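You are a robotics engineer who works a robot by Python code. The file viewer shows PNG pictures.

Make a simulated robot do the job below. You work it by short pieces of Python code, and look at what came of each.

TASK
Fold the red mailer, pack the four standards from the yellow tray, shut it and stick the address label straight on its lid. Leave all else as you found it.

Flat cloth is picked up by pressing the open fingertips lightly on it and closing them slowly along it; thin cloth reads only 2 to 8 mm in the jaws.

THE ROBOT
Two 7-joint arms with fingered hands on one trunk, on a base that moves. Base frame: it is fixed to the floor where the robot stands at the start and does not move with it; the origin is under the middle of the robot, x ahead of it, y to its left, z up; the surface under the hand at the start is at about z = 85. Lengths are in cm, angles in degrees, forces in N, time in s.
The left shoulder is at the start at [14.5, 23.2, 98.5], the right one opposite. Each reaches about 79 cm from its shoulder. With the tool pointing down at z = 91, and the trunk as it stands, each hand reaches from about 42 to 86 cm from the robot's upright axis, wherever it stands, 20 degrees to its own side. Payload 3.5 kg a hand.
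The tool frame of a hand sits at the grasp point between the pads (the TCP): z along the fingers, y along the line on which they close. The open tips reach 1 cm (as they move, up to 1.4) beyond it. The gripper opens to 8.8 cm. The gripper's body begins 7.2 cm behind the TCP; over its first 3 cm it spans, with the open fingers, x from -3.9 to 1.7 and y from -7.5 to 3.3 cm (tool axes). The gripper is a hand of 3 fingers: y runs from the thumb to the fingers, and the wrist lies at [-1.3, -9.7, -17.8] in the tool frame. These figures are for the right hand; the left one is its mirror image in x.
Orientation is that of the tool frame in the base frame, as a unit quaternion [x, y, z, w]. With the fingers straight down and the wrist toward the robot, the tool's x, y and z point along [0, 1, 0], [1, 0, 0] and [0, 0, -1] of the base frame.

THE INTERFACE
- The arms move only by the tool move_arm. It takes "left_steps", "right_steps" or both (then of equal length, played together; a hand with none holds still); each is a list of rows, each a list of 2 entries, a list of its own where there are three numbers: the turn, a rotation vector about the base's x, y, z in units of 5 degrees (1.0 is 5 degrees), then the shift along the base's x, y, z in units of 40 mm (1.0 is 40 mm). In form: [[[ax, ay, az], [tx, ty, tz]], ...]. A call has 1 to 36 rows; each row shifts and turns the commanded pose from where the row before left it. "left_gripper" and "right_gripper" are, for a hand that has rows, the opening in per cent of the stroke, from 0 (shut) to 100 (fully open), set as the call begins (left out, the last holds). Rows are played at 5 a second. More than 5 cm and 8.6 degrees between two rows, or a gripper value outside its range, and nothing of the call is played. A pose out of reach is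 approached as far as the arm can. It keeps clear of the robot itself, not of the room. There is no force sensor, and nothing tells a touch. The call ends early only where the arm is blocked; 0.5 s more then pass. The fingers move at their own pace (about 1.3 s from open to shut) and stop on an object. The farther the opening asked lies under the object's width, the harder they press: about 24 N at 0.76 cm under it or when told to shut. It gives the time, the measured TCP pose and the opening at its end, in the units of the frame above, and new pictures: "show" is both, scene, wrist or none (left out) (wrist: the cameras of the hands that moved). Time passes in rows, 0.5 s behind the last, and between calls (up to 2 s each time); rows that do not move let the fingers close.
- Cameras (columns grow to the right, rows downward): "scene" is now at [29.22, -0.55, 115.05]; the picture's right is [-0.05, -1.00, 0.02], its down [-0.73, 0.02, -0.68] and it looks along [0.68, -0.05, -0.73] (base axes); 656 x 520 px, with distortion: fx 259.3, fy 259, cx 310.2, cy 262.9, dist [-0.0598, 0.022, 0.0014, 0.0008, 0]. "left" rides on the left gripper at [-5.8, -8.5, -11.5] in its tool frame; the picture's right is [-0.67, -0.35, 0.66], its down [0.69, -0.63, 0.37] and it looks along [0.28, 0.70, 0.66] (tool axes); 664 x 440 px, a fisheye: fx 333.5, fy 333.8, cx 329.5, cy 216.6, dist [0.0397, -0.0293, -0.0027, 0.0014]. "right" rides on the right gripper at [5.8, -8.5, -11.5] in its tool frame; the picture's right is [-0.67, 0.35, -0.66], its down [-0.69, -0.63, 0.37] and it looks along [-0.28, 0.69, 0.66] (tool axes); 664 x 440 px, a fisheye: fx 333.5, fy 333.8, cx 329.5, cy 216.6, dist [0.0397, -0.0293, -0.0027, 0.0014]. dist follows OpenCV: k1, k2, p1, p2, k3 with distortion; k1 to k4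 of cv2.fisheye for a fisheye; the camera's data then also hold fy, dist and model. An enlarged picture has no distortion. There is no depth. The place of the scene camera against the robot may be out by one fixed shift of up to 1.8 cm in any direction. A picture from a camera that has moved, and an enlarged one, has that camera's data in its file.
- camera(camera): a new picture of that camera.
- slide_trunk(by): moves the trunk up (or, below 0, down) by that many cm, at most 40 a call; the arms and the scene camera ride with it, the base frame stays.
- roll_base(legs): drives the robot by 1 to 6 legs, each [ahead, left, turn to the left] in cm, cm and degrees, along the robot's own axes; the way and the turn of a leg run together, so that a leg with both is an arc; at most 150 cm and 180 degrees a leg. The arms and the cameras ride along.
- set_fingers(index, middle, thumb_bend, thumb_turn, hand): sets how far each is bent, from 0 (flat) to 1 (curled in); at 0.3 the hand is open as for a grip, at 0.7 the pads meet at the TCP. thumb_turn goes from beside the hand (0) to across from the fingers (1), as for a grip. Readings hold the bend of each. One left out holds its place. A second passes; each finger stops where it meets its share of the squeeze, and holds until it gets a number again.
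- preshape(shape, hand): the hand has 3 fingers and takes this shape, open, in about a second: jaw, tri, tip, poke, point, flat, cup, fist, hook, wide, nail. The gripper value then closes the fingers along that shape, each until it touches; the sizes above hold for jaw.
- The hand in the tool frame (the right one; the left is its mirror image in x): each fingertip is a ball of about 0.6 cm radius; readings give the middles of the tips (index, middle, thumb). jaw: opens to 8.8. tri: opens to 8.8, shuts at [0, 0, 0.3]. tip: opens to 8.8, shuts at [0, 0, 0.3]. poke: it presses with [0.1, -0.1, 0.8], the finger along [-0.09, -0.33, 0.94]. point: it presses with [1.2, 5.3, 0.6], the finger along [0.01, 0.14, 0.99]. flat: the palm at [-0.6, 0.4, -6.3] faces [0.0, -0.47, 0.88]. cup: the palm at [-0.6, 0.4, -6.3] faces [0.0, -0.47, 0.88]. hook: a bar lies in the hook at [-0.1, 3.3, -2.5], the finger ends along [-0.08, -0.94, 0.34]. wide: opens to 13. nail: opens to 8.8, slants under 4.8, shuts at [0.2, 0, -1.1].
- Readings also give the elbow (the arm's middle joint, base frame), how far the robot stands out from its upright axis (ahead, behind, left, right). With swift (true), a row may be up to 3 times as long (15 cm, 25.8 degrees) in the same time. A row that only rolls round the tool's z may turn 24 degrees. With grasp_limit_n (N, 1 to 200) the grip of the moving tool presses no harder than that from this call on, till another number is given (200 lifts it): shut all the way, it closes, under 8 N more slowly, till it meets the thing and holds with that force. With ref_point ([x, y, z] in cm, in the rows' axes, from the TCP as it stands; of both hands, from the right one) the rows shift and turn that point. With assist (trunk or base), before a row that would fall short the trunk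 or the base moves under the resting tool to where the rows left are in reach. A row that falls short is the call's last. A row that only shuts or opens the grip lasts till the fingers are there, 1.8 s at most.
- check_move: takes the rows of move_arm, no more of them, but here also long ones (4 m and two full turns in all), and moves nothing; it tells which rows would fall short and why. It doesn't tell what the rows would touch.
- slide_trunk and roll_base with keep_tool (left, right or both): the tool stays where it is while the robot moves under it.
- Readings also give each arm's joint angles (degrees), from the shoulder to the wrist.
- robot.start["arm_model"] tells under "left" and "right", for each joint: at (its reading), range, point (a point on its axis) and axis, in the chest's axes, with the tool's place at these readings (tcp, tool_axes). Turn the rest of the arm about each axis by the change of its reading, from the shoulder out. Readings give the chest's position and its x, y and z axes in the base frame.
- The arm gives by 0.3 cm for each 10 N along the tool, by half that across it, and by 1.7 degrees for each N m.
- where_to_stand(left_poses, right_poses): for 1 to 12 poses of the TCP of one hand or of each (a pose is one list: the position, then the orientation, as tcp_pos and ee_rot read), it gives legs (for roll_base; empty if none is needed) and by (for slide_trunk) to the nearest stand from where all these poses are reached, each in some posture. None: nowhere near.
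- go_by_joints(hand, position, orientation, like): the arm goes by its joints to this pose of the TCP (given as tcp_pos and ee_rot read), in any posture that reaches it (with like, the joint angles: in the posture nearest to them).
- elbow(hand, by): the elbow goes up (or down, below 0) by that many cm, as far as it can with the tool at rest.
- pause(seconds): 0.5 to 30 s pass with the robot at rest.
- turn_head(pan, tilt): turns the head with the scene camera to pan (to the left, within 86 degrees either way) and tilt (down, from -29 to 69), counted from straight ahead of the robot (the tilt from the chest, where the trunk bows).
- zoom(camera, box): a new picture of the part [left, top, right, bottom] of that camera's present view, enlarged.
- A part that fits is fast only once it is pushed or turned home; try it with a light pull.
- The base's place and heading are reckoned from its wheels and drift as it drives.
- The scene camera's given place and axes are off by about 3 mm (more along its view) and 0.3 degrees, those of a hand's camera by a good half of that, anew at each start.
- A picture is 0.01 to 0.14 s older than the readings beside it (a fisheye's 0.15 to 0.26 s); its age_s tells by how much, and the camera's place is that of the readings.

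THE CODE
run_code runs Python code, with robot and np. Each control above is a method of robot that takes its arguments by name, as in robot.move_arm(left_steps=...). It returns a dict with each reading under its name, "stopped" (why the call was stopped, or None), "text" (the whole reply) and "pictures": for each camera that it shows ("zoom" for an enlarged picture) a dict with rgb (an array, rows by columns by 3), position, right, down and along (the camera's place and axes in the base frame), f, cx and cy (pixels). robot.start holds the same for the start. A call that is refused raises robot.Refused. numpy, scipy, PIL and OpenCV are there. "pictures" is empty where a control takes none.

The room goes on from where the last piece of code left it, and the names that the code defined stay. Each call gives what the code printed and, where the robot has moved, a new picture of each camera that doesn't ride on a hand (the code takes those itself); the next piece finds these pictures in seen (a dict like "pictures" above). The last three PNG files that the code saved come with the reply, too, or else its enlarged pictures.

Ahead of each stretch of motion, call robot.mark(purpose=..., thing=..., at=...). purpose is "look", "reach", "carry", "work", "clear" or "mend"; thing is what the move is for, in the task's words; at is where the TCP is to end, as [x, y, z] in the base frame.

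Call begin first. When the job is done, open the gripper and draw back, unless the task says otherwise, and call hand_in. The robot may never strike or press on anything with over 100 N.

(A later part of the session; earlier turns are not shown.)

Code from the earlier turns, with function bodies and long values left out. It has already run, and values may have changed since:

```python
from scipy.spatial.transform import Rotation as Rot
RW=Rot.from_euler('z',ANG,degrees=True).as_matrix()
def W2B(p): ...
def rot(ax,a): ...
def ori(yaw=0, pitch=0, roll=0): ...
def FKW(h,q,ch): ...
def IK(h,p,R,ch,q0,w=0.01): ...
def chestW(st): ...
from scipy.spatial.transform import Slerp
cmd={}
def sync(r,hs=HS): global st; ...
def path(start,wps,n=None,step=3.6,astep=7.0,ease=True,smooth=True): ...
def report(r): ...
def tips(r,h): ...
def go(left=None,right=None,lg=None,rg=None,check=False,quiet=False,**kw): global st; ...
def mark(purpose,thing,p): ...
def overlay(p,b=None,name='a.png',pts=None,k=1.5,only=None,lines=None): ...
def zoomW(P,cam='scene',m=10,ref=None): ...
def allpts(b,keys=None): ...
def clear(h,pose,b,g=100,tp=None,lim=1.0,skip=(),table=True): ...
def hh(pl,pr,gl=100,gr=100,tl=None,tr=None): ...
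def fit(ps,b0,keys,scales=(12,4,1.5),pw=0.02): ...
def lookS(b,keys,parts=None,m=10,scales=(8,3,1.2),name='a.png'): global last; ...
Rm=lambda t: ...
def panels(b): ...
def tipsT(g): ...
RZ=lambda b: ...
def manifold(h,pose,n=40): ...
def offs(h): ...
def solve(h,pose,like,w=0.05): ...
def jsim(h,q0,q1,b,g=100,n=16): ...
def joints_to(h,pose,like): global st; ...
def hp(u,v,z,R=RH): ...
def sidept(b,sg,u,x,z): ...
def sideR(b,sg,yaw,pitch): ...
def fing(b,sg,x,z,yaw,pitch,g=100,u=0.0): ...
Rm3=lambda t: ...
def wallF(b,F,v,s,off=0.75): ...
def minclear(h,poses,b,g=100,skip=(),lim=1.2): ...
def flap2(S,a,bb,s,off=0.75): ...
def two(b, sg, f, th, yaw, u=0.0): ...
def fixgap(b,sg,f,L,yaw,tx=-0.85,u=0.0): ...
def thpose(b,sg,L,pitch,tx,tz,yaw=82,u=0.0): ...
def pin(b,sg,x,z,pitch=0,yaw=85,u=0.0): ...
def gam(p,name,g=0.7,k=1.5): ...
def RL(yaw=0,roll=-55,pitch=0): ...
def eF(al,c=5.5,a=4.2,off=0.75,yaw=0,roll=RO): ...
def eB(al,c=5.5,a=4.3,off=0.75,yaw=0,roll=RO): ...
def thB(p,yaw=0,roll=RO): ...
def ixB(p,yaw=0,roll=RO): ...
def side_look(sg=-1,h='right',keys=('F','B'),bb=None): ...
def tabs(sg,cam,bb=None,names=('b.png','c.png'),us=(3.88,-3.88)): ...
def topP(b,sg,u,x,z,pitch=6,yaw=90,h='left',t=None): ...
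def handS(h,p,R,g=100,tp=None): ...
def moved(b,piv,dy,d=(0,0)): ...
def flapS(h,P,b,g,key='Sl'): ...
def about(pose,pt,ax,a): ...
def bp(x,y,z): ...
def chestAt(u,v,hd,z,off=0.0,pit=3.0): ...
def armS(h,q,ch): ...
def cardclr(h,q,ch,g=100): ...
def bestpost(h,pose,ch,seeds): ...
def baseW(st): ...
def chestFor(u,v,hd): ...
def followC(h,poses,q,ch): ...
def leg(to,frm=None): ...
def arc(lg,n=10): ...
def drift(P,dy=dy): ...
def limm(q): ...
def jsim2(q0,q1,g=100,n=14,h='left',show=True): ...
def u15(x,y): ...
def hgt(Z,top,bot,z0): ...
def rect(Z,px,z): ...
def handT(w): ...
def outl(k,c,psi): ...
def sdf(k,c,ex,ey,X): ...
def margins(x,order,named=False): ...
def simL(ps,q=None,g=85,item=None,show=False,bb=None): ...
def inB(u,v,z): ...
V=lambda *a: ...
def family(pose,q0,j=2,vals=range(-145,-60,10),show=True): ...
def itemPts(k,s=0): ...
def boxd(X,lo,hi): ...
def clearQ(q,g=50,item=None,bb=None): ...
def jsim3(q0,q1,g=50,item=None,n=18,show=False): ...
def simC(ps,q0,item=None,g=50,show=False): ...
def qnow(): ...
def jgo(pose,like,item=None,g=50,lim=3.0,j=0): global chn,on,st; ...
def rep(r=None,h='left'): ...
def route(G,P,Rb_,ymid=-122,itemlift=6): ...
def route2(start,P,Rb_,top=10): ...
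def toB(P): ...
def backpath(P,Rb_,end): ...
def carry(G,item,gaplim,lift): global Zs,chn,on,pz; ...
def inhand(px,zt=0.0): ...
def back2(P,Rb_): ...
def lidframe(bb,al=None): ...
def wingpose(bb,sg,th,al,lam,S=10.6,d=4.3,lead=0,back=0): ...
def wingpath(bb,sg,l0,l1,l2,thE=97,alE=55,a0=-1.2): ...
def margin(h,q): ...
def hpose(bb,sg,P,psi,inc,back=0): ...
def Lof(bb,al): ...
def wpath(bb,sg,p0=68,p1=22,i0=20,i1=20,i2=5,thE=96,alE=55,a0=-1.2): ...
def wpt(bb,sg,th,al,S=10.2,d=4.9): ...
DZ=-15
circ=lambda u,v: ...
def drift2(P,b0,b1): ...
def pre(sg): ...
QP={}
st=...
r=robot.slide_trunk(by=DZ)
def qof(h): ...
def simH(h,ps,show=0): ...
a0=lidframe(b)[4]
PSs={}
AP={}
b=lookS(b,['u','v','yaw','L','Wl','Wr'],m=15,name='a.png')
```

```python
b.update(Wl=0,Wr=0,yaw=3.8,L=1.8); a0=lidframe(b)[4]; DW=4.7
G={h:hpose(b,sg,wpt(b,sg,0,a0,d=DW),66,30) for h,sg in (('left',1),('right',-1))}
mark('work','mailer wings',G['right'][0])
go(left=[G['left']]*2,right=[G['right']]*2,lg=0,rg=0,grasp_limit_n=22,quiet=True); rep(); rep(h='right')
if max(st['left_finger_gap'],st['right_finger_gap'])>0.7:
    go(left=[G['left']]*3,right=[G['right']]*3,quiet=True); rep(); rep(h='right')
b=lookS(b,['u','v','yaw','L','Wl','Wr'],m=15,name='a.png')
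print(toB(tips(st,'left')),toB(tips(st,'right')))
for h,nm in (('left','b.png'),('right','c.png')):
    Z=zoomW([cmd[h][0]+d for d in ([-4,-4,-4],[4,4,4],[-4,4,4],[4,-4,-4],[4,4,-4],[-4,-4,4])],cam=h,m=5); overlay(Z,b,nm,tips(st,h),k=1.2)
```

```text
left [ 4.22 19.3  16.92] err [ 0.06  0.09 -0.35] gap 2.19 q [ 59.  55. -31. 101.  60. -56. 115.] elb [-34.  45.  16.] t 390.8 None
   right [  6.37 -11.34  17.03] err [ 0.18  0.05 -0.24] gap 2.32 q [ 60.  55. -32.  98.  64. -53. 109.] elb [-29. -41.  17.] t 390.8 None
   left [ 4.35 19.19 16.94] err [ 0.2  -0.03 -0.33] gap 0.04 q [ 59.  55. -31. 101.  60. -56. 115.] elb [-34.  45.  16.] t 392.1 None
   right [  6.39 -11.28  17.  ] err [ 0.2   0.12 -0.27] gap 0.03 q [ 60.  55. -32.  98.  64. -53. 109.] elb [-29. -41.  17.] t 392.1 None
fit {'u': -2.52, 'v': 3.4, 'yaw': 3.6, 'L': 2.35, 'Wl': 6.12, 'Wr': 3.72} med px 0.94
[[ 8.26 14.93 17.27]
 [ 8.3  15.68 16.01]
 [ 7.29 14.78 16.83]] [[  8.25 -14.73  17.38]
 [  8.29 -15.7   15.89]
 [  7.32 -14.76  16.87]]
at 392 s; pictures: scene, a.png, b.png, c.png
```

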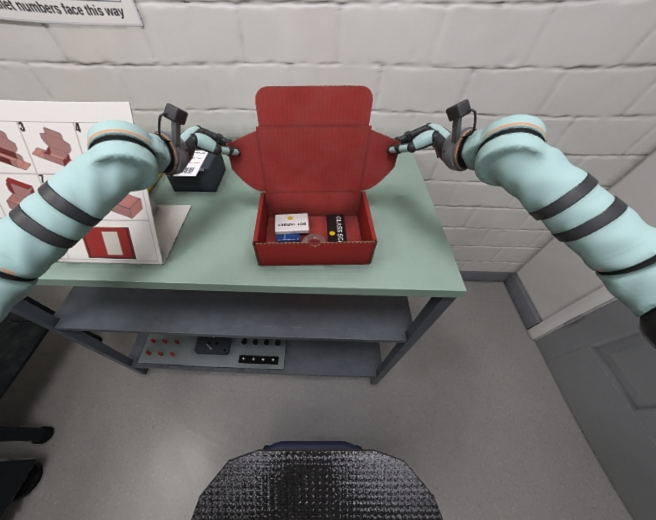

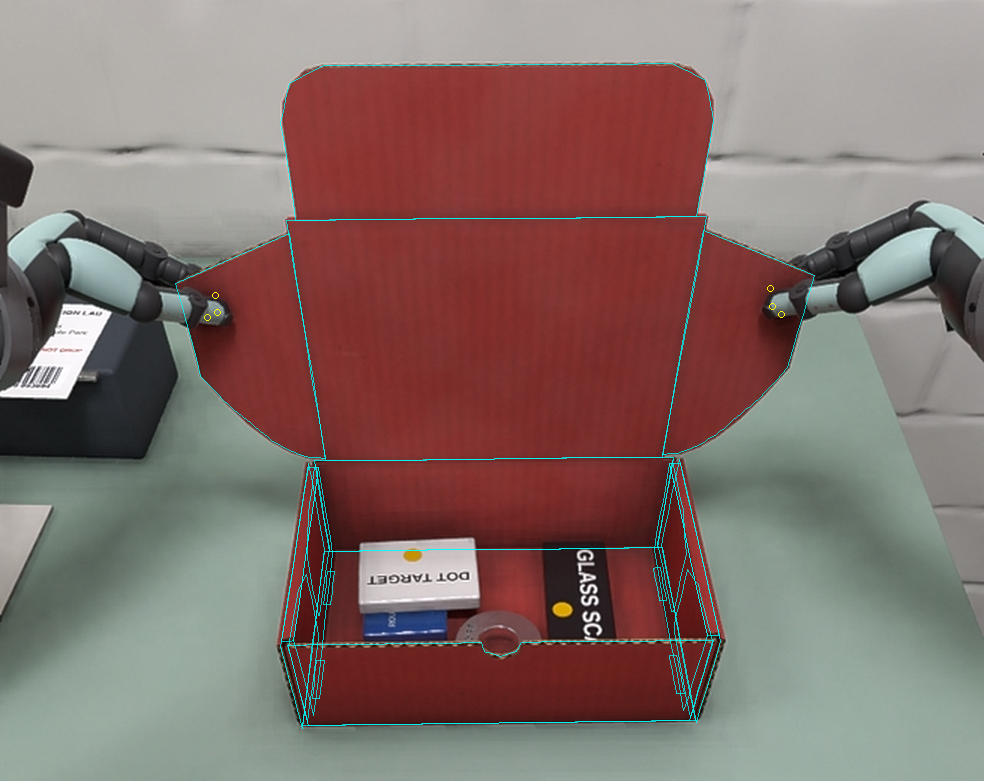

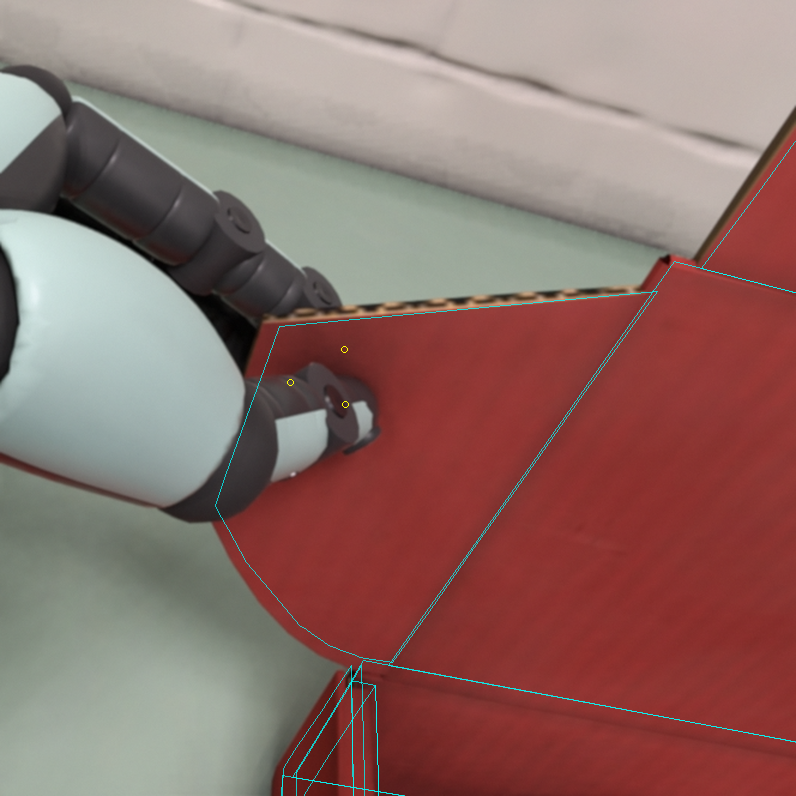

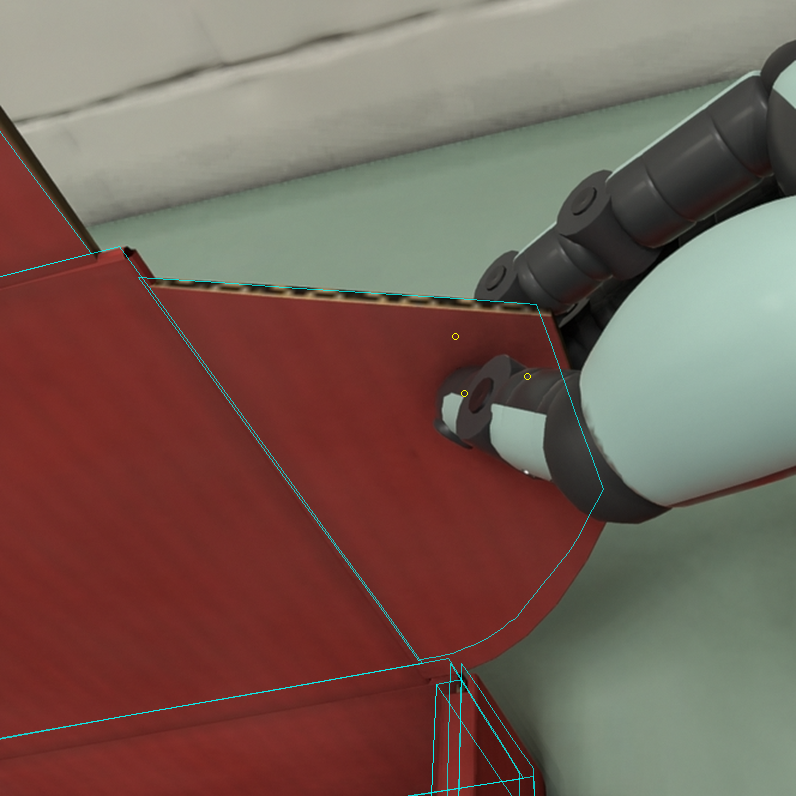

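```python
BW=dict(b); aW=lidframe(BW)[4]; DW=4.6; print(aW)
def wp(sg,th,al=None,psi=None,inc=30,S=10.2,inw=0.3):
    al=aW if al is None else al; psi=66-47*min(th/94,1) if psi is None else psi
    return hpose(BW,sg,wpt(BW,sg,th,al,S=S,d=DW)-sg*inw*lidframe(BW)[1],psi,inc)
TH=[8,17,28,39,50]
go(left=[wp(1,t) for t in TH],right=[wp(-1,t) for t in TH],quiet=True); rep(); rep(h='right')
b=lookS(dict(b,Wl=45,Wr=45),['u','v','yaw','L','Wl','Wr'],m=15,name='a.png',scales=(12,4,1.2))
print(toB(tips(st,'left')),toB(tips(st,'right')))
```

```text
-0.396685423593844
   left [ 0.92 17.09 17.01] err [ 0.24  0.23 -0.29] gap 0.01 q [  57.   41.  -30.  115.   43. -101.  156.] elb [-32.  40.  12.] t 393.9 None
   right [ 2.62 -9.86 17.11] err [ 0.28 -0.32 -0.19] gap 0.03 q [ 58.  43. -30. 114.  44. -98. 154.] elb [-28. -36.  12.] t 393.9 None
fit {'u': -2.68, 'v': 3.35, 'yaw': 3.6, 'L': 2.54, 'Wl': 54.59, 'Wr': 52.82} med px 1.05
[[ 5.13 13.27 17.29]
 [ 4.45 13.88 16.03]
 [ 4.12 12.79 17.04]] [[  4.92 -13.41  17.43]
 [  4.39 -13.97  16.1 ]
 [  4.23 -12.86  17.08]]
at 394 s; pictures: scene, a.png
```

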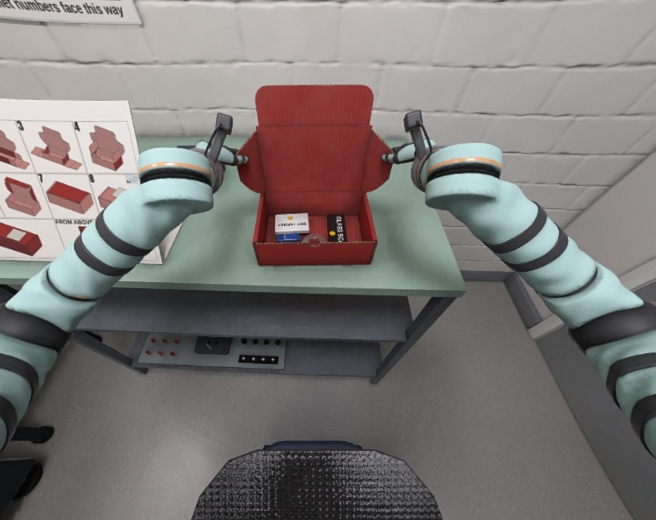

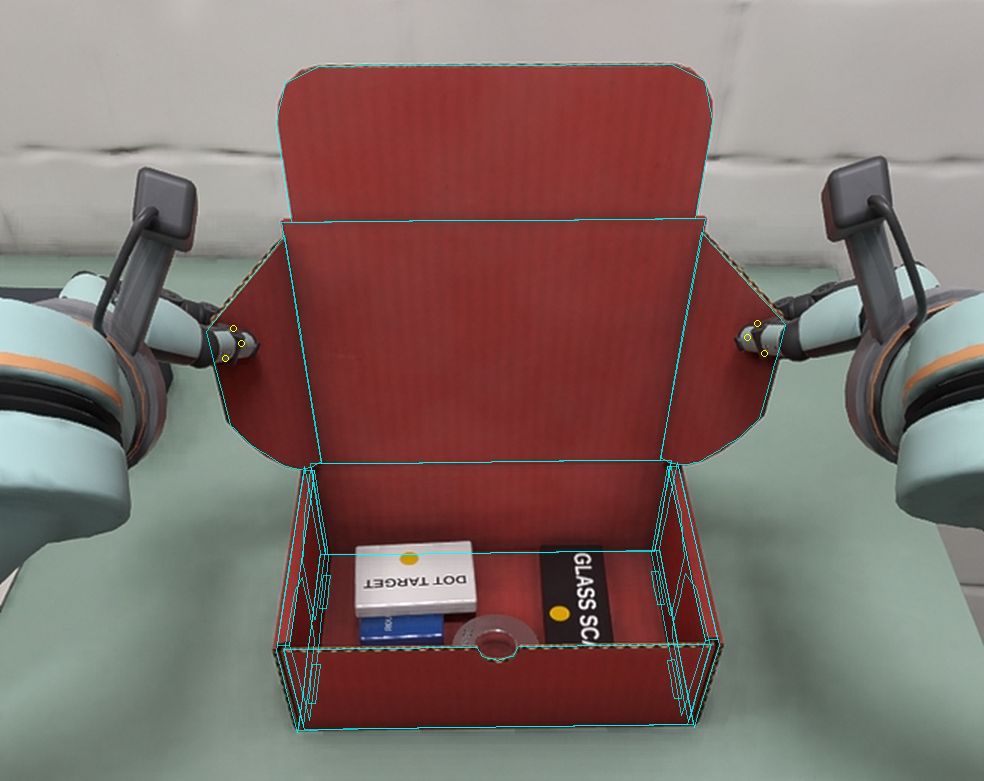

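```python
TH=[59,69,79,88,94]
print(hh(wp(1,94),wp(-1,94)))
go(left=[wp(1,t) for t in TH],right=[wp(-1,t) for t in TH],quiet=True); rep(); rep(h='right')
Z=zoomW(allpts(b),m=15); pl=robot.camera(camera='left')['pictures']['left']; pr=robot.camera(camera='right')['pictures']['right']
b=fit([Z],dict(b,Wl=93,Wr=93),['u','v','yaw','L','Wl','Wr'],scales=(8,3,1.2))
overlay(Z,b,'a.png'); overlay(pl,b,'b.png'); overlay(pr,b,'c.png')
print(toB(tips(st,'left')),toB(tips(st,'right')))
```

```text
(np.float64(2.4), 'cam', 'cam')
   left [-0.07 13.77 17.16] err [ 0.15  0.34 -0.14] gap 0.01 q [  57.   10.  -24.  108.   19. -131.  163.] elb [-31.  25.   6.] t 395.4 None
   right [ 1.32 -6.69 17.24] err [ 0.3  -0.43 -0.06] gap 0.03 q [  57.   12.  -24.  108.   21. -129.  162.] elb [-29. -22.   6.] t 395.4 None
fit {'u': -2.87, 'v': 3.23, 'yaw': 4.21, 'L': 1.66, 'Wl': 93.0, 'Wr': 98.9} med px 3.03
[[ 4.25 10.6  17.39]
 [ 3.41 10.69 16.18]
 [ 3.58  9.54 17.27]] [[  4.18 -10.36  17.48]
 [  3.24 -10.39  16.35]
 [  3.39  -9.35  17.29]]
at 395 s; pictures: scene, a.png, b.png, c.png
```

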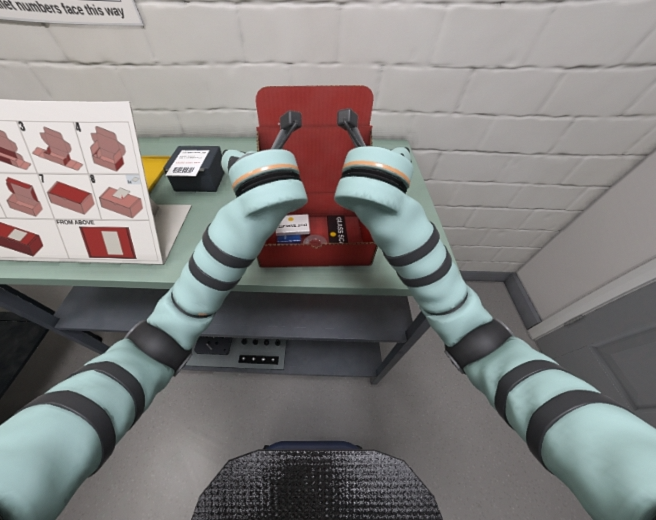

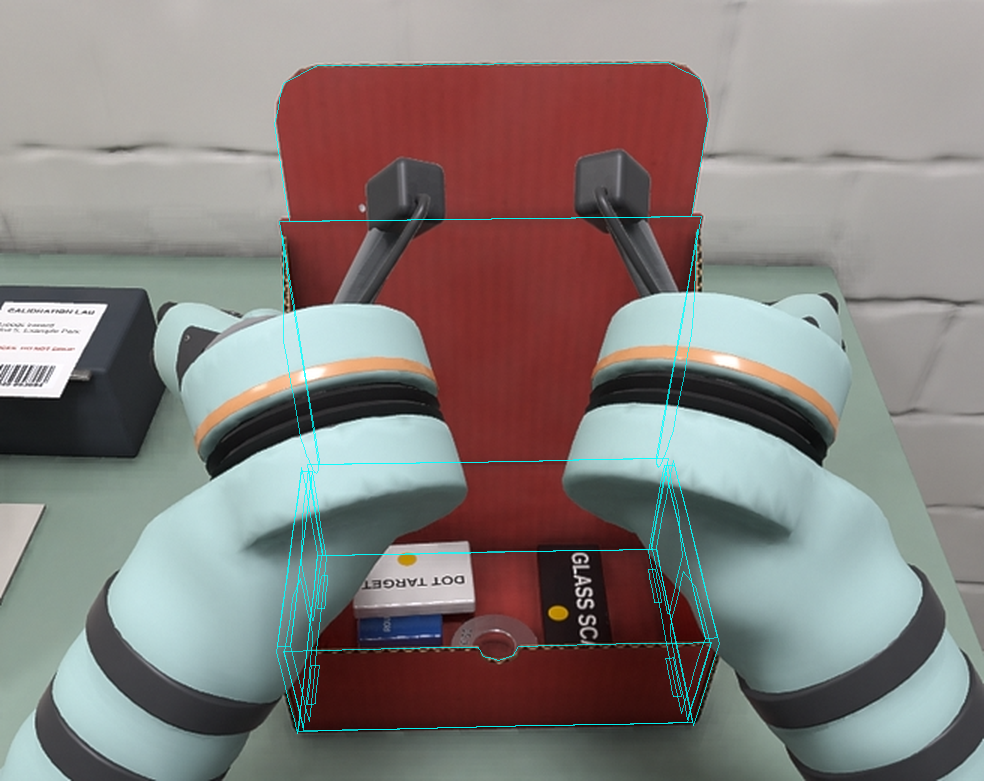

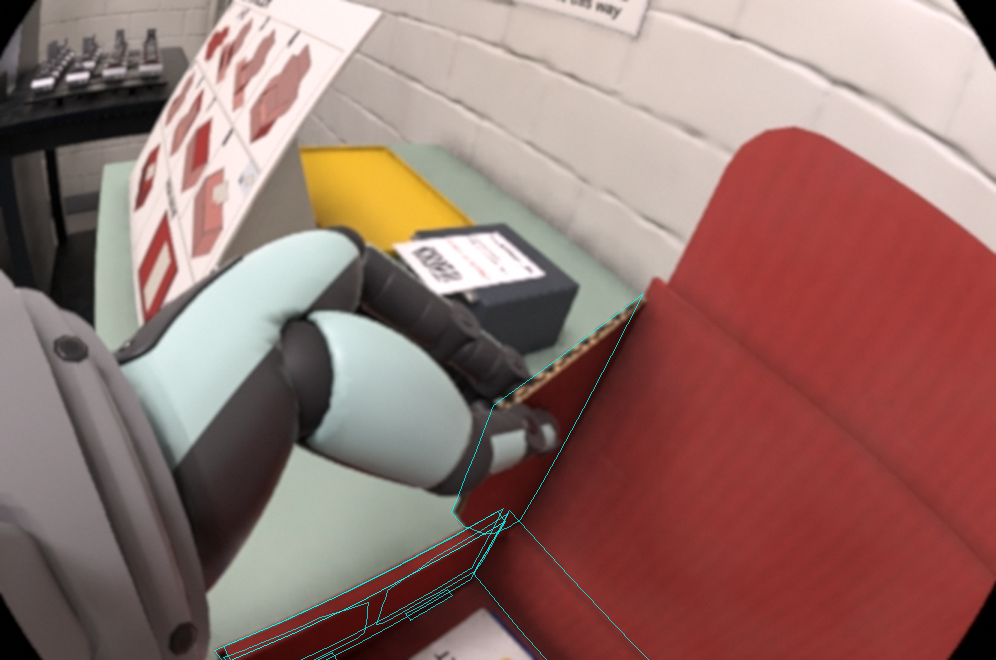

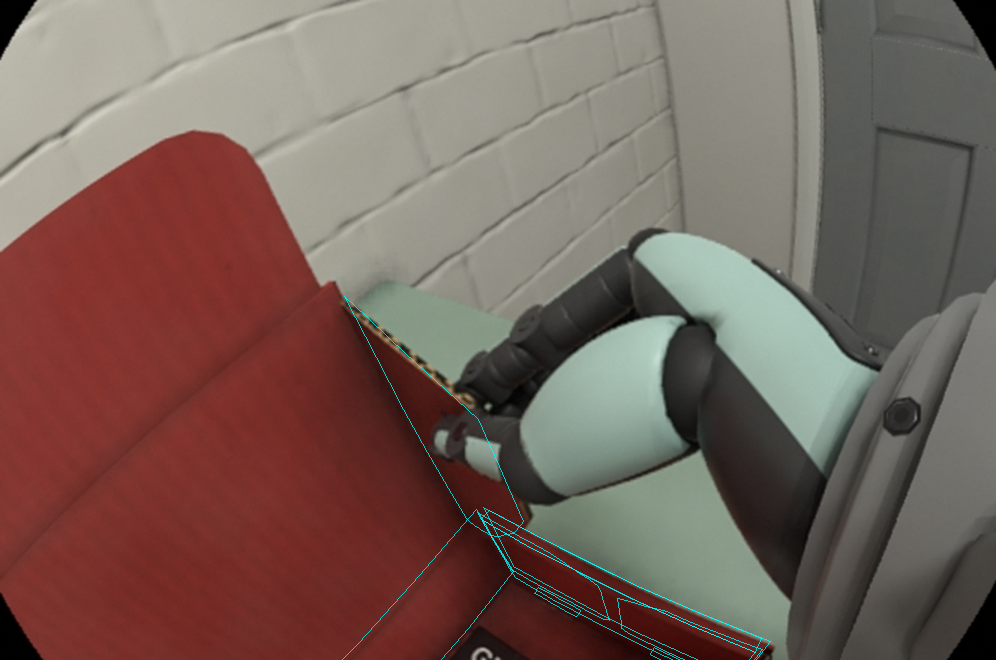

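```python
def lower(sg,al): return wp(sg,94,al=al,psi=19,inc=30-15*(al/52),S=10.1)
AL=[6,14,23,32]
print([{k:v for k,v in clear('left',lower(1,a),dict(BW,Wl=94,Wr=94,L=a+2.7),0,lim=2).items() if '/W' not in k} for a in (32,45,54)])
go(left=[lower(1,a) for a in AL],right=[lower(-1,a) for a in AL],quiet=True); rep(); rep(h='right')
b=dict(b,u=BW['u']-0.15,v=BW['v'],yaw=BW['yaw'],L=34,Wl=94,Wr=94)
Z=zoomW(allpts(b),m=15); overlay(Z,b,'a.png')
for h,sg,nm in (('left',1,'b.png'),('right',-1,'c.png')):
    Zh=zoomW([inB(u,sg*v,z) for u in (-3,8) for v in (8,12) for z in (3,13)],cam=h,m=5); gam(Zh,nm,0.7,1.2)
```

```text
[{}, {}, {'mid/eFl': 1.24, 'midtip/eFl': 1.32, 'mid/Sl': 0.8, 'midtip/Sl': 1.07, 'mid/al': 0.76, 'midtip/al': 0.78, 'mid/bl': 0.76, 'midtip/bl': 0.78}]
   left [-5.2  13.44 13.32] err [-0.24  0.3   0.16] gap 0.01 q [  43.   12.  -33.  118.    3. -121.  168.] elb [-36.  28.   1.] t 396.7 None
   right [-3.7  -6.87 13.36] err [ 0.02 -0.31  0.2 ] gap 0.03 q [  43.   13.  -31.  119.    4. -118.  165.] elb [-34. -24.   1.] t 396.7 None
at 397 s; pictures: scene, a.png, b.png, c.png
```

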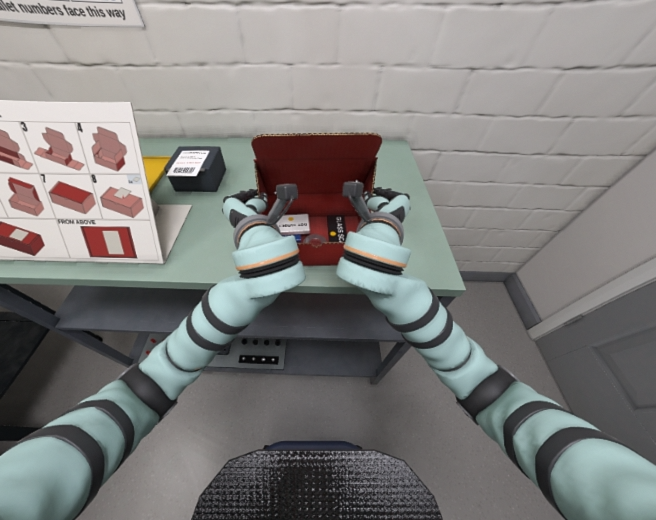

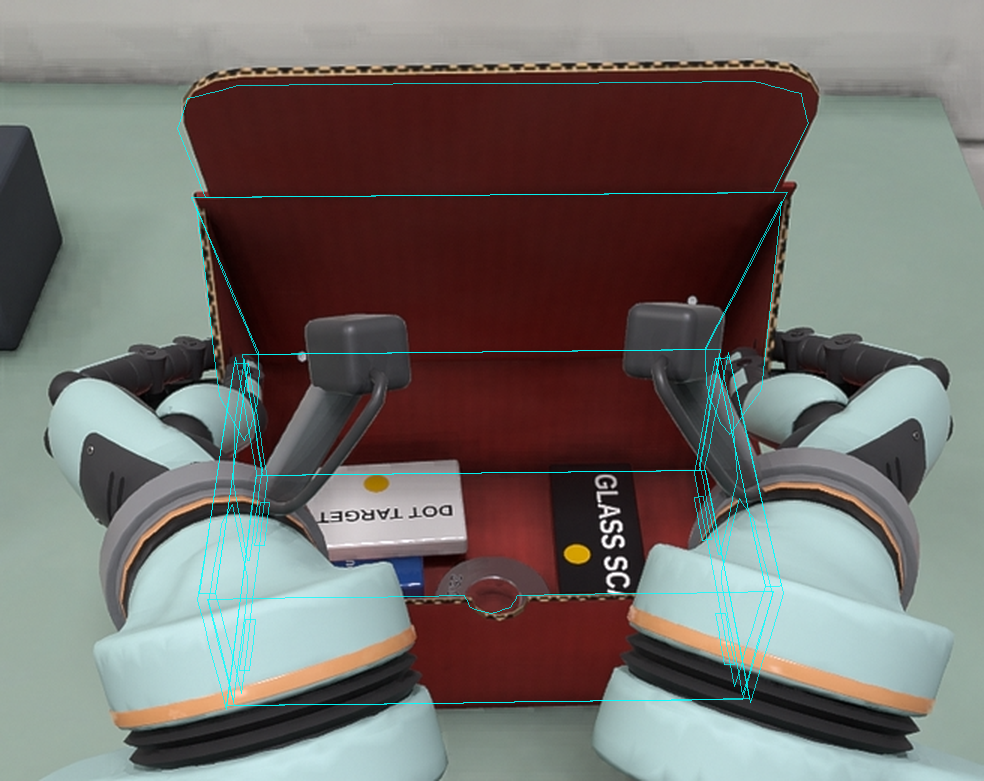

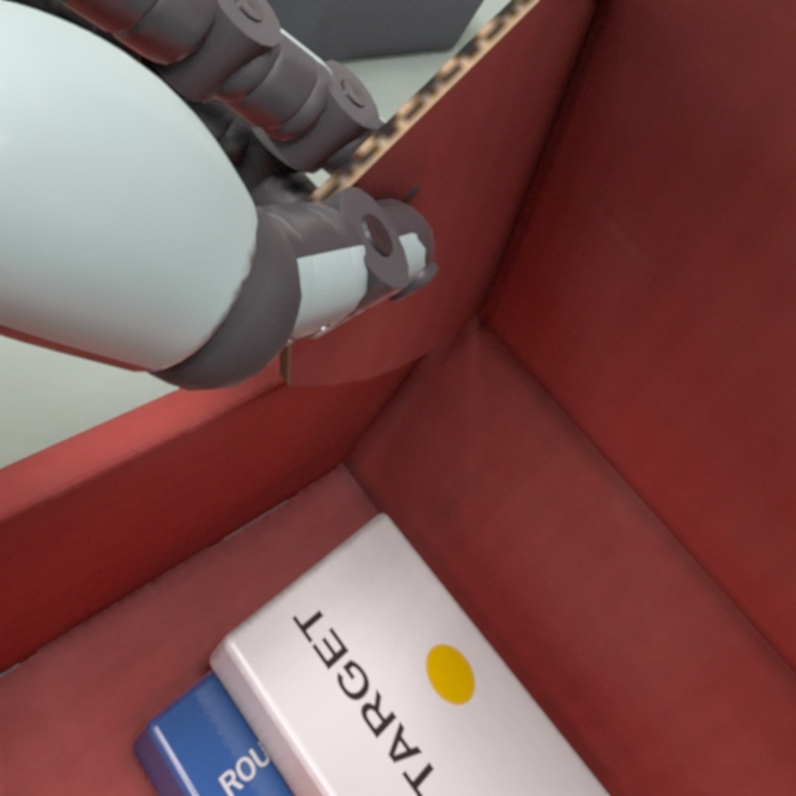

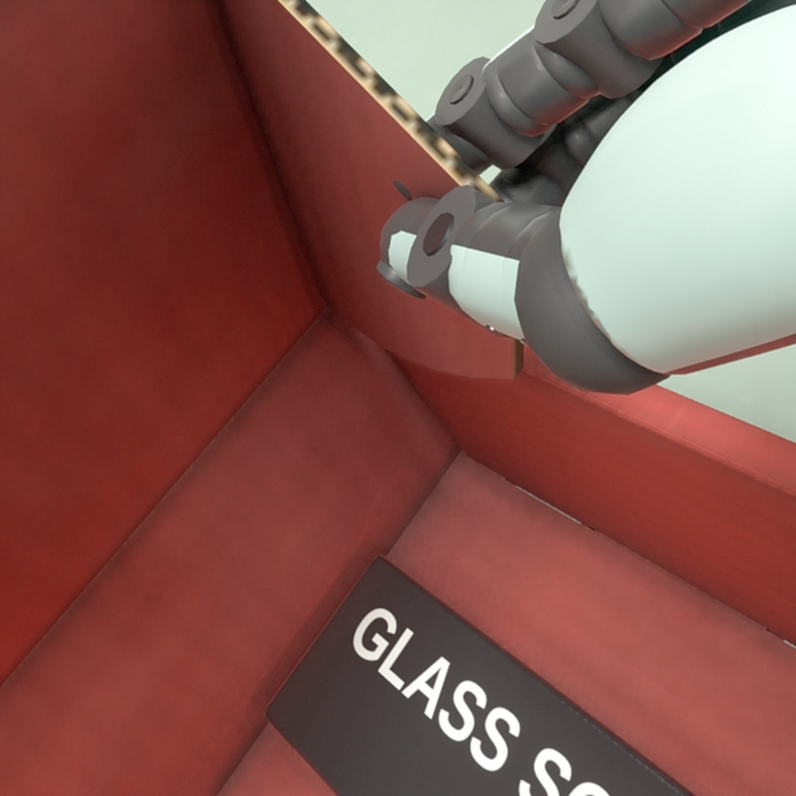

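```python
def lower(sg,al): return wp(sg,94,al=al,psi=19,inc=30-15*(al/52),S=10.1,inw=0.4)
AL=[40,48,54]
go(left=[lower(1,a) for a in AL],right=[lower(-1,a) for a in AL],quiet=True); rep(); rep(h='right')
Z=zoomW(allpts(b),m=15); b=fit([Z],dict(b,L=54,Wl=92,Wr=92),['u','v','yaw','L'],scales=(8,3,1.2)); overlay(Z,b,'a.png')
print(toB(tips(st,'left')),toB(tips(st,'right')))
for h,sg,nm in (('left',1,'b.png'),('right',-1,'c.png')):
    pp=robot.camera(camera=h)['pictures'][h]; overlay(pp,b,nm,only=('Wl','Wr','F','L','T','bl','br'))
```

```text
left [-6.56 13.3   9.21] err [ 0.02  0.36 -0.01] gap 0.01 q [  34.   13.  -38.  118.  -12. -108.  171.] elb [-41.  29.  -2.] t 397.8 None
   right [-5.16 -6.91  9.27] err [ 0.19 -0.34  0.05] gap 0.03 q [  33.   12.  -35.  118.  -13. -103.  166.] elb [-39. -25.  -2.] t 397.8 None
fit {'u': -2.48, 'v': 3.3, 'yaw': 4.45, 'L': 56.13} med px 4.77
[[-2.67 10.67  9.75]
 [-3.12 10.63  8.17]
 [-3.32  9.5   9.15]] [[ -2.85 -10.2    9.64]
 [ -3.27 -10.33   8.3 ]
 [ -3.51  -9.09   9.21]]
at 398 s; pictures: scene, a.png, b.png, c.png
```

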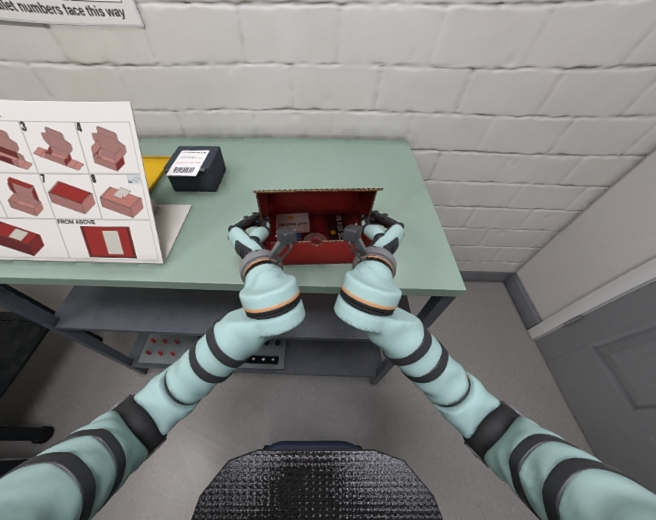

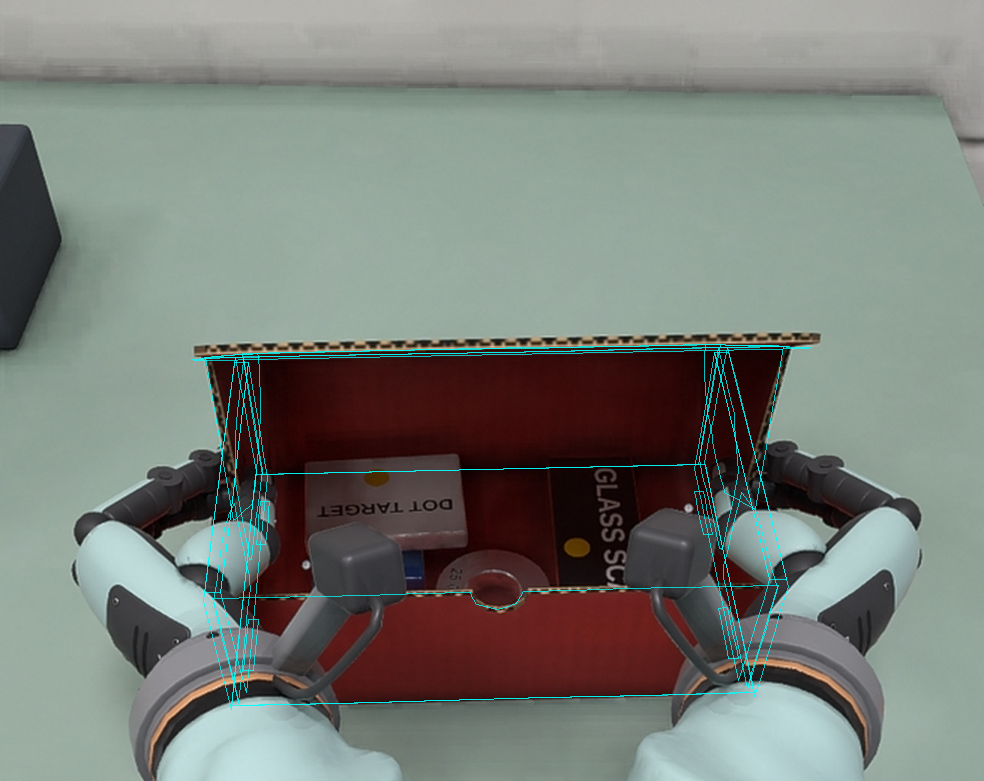

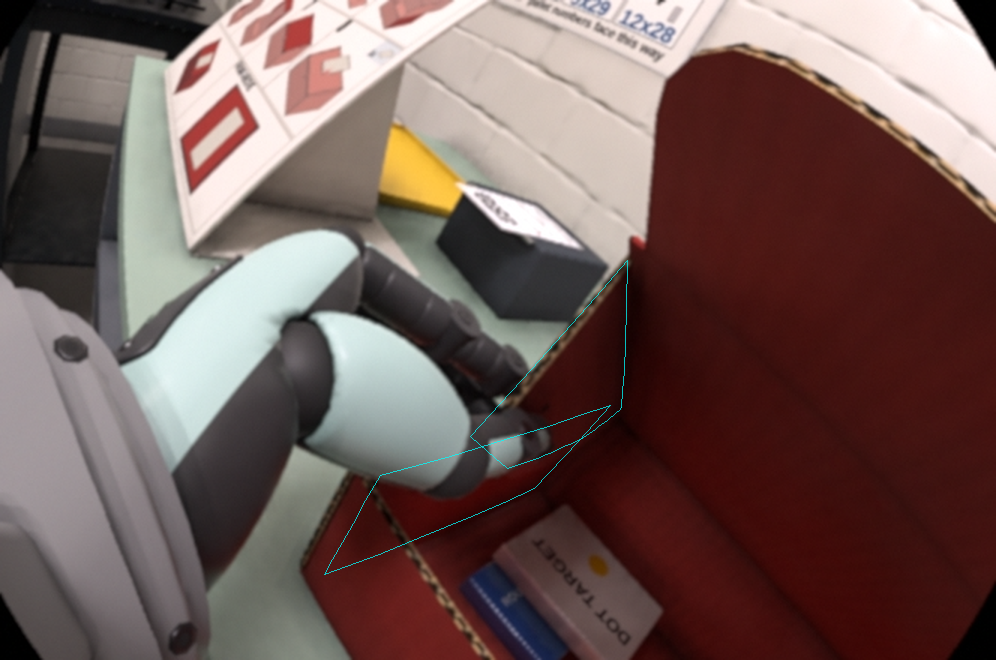

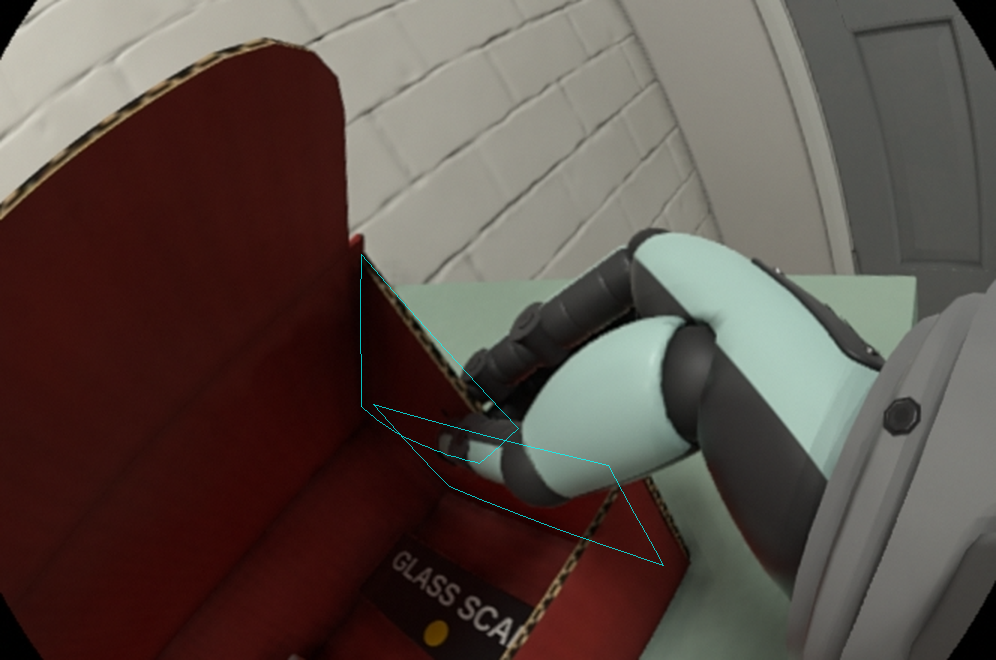

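```python
b=dict(b,u=-2.85,v=3.3,yaw=3.9,L=55.5,Wl=90,Wr=90)
def link(bb):
    P=panels(dict(bb,u=0,v=0,yaw=0)); H=((P['L'][0]+P['L'][3])/2)[[0,2]]; E=P['F'][1][[0,2]]+[-0.1,0]; return H,E
def tuckpt(bb,phi,th,r=5.2,off=0.72):
    H,E=link(bb); f,t=np.radians(phi),np.radians(th); C=H+14.4*V(-np.cos(f),np.sin(f))
    return C+r*V(-np.cos(t),-np.sin(t))+off*V(-np.sin(t),np.cos(t))
def wallth(bb,phi):
    H,E=link(bb); f=np.radians(phi); C=H+14.4*V(-np.cos(f),np.sin(f)); d=C-E
    return np.degrees(np.arctan2(d[1],d[0])-np.arcsin(0.1/np.linalg.norm(d)))
TT=tipsT(100)[2]
def thumbpose(bb,uz,p,v=0,yaw=0):
    R=ori(bb['yaw']+yaw,p); P=V(bb['u'],bb['v'],0)+rot('z',bb['yaw'])@V(uz[0],v,uz[1]); return (P-R@TT,R)
def bstate(bb,phi,th): return dict(bb,L=90-phi+90-bb['B'],T=phi+th)
for phi in (0,1,2.5,5,10,17,26): th=wallth(b,phi); print(phi,round(th,1),tuckpt(b,phi,th).round(2))
print(panels(dict(bstate(b,26,73),u=0,v=0,yaw=0))['T'][[0,3]])
PB=[(37,-37,20),(25,-25,23),(12,-12,27),(0,0,32),(1,20,36),(2.5,42,41),(5,58,45),(10,69,45),(17,73,45),(26,74,45),(27,81,45)]
def Apose(bb,yaw=-85,roll=-15,v=3,z=5.8,du=0,g=45):
    R=rot('z',bb['yaw'])@rot('v',roll)@ori(yaw); H,E=link(bb); P=V(bb['u'],bb['v'],0)+rot('z',bb['yaw'])@V(H[0]+1.25+du,v,z); return (P,R)
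for roll in (-10,-20):
  A=Apose(b,roll=roll); print('A',roll,A[1][:,2].round(2),{k:v for k,v in clear('left',A,bstate(b,28,81),45,lim=2.5).items()})
  for s_ in ([34,13,-38,118,-12,-108,150],[90,50,-90,50,60,-30,60],[70,50,-60,50,90,-50,40],[70,50,-60,50,-60,50,120]):
    q,e=IK('left',*A,chestW(st),s_,0.02); print('   ',q.round(),round(e,2),round(cardclr('left',q,chestW(st),45),1))
A=Apose(b,roll=-20)
for phi,th,p in PB:
    B_=thumbpose(b,tuckpt(b,phi,th),p); print(phi,th,B_[0].round(1),{k:v for k,v in clear('right',B_,bstate(b,phi,th),100,lim=1.5).items()},hh(B_,A)[0])
```

```text
0 4.6 [-11.95   7.23]
1 21.6 [-11.8    5.93]
2.5 40.0 [-11.14   4.76]
5 56.3 [-10.14   4.25]
10 67.6 [-9.13  4.89]
17 71.0 [-8.45  6.45]
26 70.2 [-7.69  8.59]
[[-5.25 -9.96 13.23]
 [-7.16 -7.7   6.97]]
A -10 [ 0.17  0.01 -0.98] {'idx/B': 0.05, 'idxtip/B': 0.44, 'mid/B': 1.6, 'midtip/B': 1.83, 'th/B': 0.02, 'thtip/B': 0.44, 'idx/L': 0.05, 'idxtip/L': 1.15, 'mid/L': 1.6, 'midtip/L': 2.09, 'th/L': 0.02, 'thtip/L': 1.06}
    [ 81.  13. -12.  41.  86. -96. -36.] 0.02 12.5
    [ 88.  25. -52.  41. 118. -78. -39.] 0.0 11.7
    [ 87.  24. -46.  41. 113. -81. -38.] 0.0 11.7
    [ 96.  29. -77.  42. -77.  67.  97.] 0.0 11.8
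A -20 [ 0.34  0.02 -0.94] {'idx/B': -0.22, 'idxtip/B': 0.51, 'mid/B': 1.35, 'midtip/B': 1.83, 'th/B': -0.18, 'thtip/B': 0.49, 'idx/L': -0.22, 'idxtip/L': 1.21, 'mid/L': 1.35, 'midtip/L': 2.01, 'th/L': -0.18, 'thtip/L': 1.11, 'cam/L': 0.72, 'cam/T': 1.63, 'cam/Wl': 0.75}
    [ 75.  20. -25.  58.  88. -85. -35.] 0.02 12.0
    [ 86.  33. -59.  58. 110. -63. -38.] 0.0 11.4
    [ 82.  30. -51.  58. 105. -68. -36.] 0.0 11.4
    [ 94.  36. -78.  58. -83.  52. 109.] 0.0 11.8
37 -37 [-5.7  3.1 21.1] {'th/T': 0.61, 'thtip/T': 0.03} 5.4
25 -25 [-8.   2.9 17.9] {'th/T': 0.67, 'thtip/T': 0.03} 4.5
12 -12 [-9.8  2.8 14.1] {'th/T': 0.71, 'thtip/T': 0.03} 4.9
0 0 [-10.6   2.8  10.4] {'th/T': 0.73, 'thtip/T': 0.03} 5.9
1 20 [-10.7   2.8   9.1] {'th/T': 0.73, 'thtip/T': 0.03} 6.4
2.5 42 [-10.2   2.8   8. ] {'th/T': 0.67, 'thtip/T': 0.03} 6.7
5 58 [-9.4  2.9  7.8] {'th/T': 0.59, 'thtip/T': 0.03} 6.4
10 69 [-8.4  2.9  8.5] {'th/F': 1.2, 'thtip/F': 0.96, 'th/T': 0.49, 'thtip/T': 0.03} 5.3
17 73 [-7.7  3.  10. ] {'th/F': 0.87, 'thtip/F': 0.42, 'th/T': 0.46, 'thtip/T': 0.03} 4.5
26 74 [-6.8  3.  12.1] {'thtip/F': 1.29, 'th/T': 0.45, 'thtip/T': 0.03} 3.8
27 81 [-6.   3.1 12.1] {'thtip/F': 1.41, 'th/T': 0.37, 'thtip/T': 0.03} 3.4
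at 398 s; pictures: none, as the robot has not moved
```

```python
def back(pose,k,d=(0,0,0)): return (pose[0]-pose[1][:,2]*k+rot('z',b['yaw'])@V(*d),pose[1])
B0=thumbpose(b,tuckpt(b,37,-37,off=1.5),20)
R1=back(cmd['right'],4.5,(0,-0.6,0.3))
mid=Slerp([0,1],Rot.from_matrix([R1[1],B0[1]]))
psR=path(cmd['right'],[R1,(inB(-10,-16,15),mid(0.25).as_matrix()),(inB(-8,-13,24),mid(0.65).as_matrix()),(B0[0]+[0,-3,3],B0[1]),B0],step=3.8,astep=8)
QR=simH('right',psR,show=2); print(minclear('right',psR[3:],b,100,lim=2), minclear('right',psR[:3],b,25,lim=2), min(hh(p,cmd['left'])[0] for p in psR))
qs=followC('right',[thumbpose(b,tuckpt(b,ph,th),p) for ph,th,p in PB],QR[-1],chestW(st)); print([ (q.round().astype(int).tolist(),round(e,2)) for q,e in qs[::3]])
go(right=psR,check=True)
A=Apose(b,roll=-13,du=0.6); L1_=back(cmd['left'],4.5,(0,0.6,0.3)); midL=Slerp([0,1],Rot.from_matrix([L1_[1],A[1]])); print(np.degrees(Rot.from_matrix(A[1]@L1_[1].T).magnitude()))
psL=path(cmd['left'],[L1_,(inB(-8,17,13),midL(0.25).as_matrix()),(inB(2,18,15),midL(0.65).as_matrix()),(inB(11,12,12),A[1]),(A[0]+[1.2,0.5,2.5],A[1]),A],step=3.8,astep=8)
QL=simH('left',psL,show=2); go(left=psL,check=True)
```

```text
right 16 err 1.34 margin 2 dq 61.0 card 30.8 end [  68.  -18.   -4.  105.   19. -131.   59.]
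    0 [-7.1 -7.4  9.7] [  31.   13.  -35.  123.  -12. -105.  164.] [-40. -26.  -3.]
    2 [-10.7 -10.9  12.1] [  27.   18.  -32.  137.   -3. -110.  153.] [-41. -29.  -3.]
    4 [-11.7 -13.3  15. ] [ 19. -21.  -8. 142.  -9. -85.  82.] [-48. -11.  -3.]
    6 [-11.4 -12.7  19.2] [  38.  -21.    0.  142.    4. -109.   73.] [-41.  -9.   0.]
    8 [-10.5 -11.1  23.2] [  53.  -20.    6.  140.   16. -129.   67.] [-35.  -8.   5.]
    10 [-8.9 -8.5 24.3] [  61.  -20.    8.  131.   20. -136.   61.] [-33.  -7.   7.]
    12 [-6.1 -3.4 24.7] [  68.  -18.    5.  117.   21. -136.   58.] [-31.  -7.  10.]
    14 [-5.2  1.9 23.4] [  70.  -19.   -0.  106.   20. -134.   58.] [-31.  -6.  11.]
{'thtip/T': (0.73, 12), 'th/T': (1.3, 12)} {'mid/eFr': (1.99, 0), 'midtip/eFr': (1.78, 0), 'mid/Sr': (1.48, 0), 'midtip/Sr': (1.28, 0), 'mid/ar': (1.48, 0), 'midtip/ar': (1.28, 0), 'mid/br': (1.83, 0), 'midtip/br': (1.55, 0), 'idx/Wr': (1.2, 0), 'idxtip/Wr': (0.81, 0), 'mid/Wr': (1.34, 0), 'midtip/Wr': (0.95, 0), 'th/Wr': (1.14, 0), 'thtip/Wr': (1.08, 0)} 3.9
[([66, -18, -5, 106, 19, -130, 59], np.float64(0.0)), ([40, -2, -33, 121, 5, -110, 68], np.float64(0.0)), ([38, 10, -44, 118, -11, -94, 79], np.float64(0.0)), ([44, 7, -38, 116, -5, -96, 75], np.float64(0.0))]
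16 rows: right hand would fall short: row 6, 7, 8 (row 6: the arm would meet the robot's body; short by 1.8 cm and 7.0 degrees; another posture of the arm reaches the last pose; with assist the robot looks for a place from which the rows are in reach)
right fingertips at the last pose, as now bent (base frame): [[46.9, 0.7, 106.9], [46.4, -0.5, 106.9], [45.6, 0.7, 106.7]]
161.97572536736874
left 27 err 0.01 margin 2 dq 19.0 card 3.4 end [ 112.   28. -123.   46.  -20.   50.   84.]
    0 [-8.6 13.6  9.8] [  32.   13.  -37.  123.  -11. -110.  168.] [-42.  29.  -2.]
    2 [-11.3  16.1  11.4] [  29.   22.  -37.  134.   -6. -108.  161.] [-43.  34.  -2.]
    4 [-11.8  18.2  12.3] [ 29.  39. -35. 140.   2. -97. 154.] [-44.  42.   2.]
    6 [-12.   19.7  13. ] [ 30.  56. -34. 142.   6. -82. 148.] [-45.  48.   9.]
    8 [-11.2  20.3  13.6] [ 34.  70. -35. 139.   7. -63. 140.] [-45.  52.  15.]
    10 [-8.9 20.8 14.2] [ 42.  79. -40. 132.   9. -42. 127.] [-44.  53.  21.]
    12 [-5.9 21.2 14.7] [ 60.  84. -55. 121.  15. -22. 109.] [-42.  53.  25.]
    14 [-2.9 21.4 15. ] [ 91.  83. -88. 109.  18.  -3.  94.] [-39.  50.  32.]
    16 [-0.3 21.2 14.9] [ 111.   75. -111.   96.    6.   15.   94.] [-35.  47.  36.]
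    18 [ 2.9 20.2 14.3] [ 116.   64. -118.   80.   -5.   32.   91.] [-31.  42.  37.]
    20 [ 5.7 18.5 13.3] [ 116.   51. -121.   62.  -14.   48.   84.] [-28.  37.  37.]
    22 [ 7.3 16.2 12.1] [ 115.   39. -124.   45.  -22.   63.   75.] [-25.  31.  35.]
    24 [7.6 9.2 9.7] [ 114.   29. -123.   41.  -21.   59.   81.] [-24.  26.  33.]
    26 [6.5 6.9 5.8] [ 112.   28. -123.   46.  -20.   50.   84.] [-24.  26.  32.]
27 rows: every row is in reach
left fingertips at the last pose, as now bent (base frame): [[57.7, -1.0, 90.7], [59.3, -1.3, 91.1], [58.6, 0.0, 91.0]]
at 398 s; pictures: scene
```

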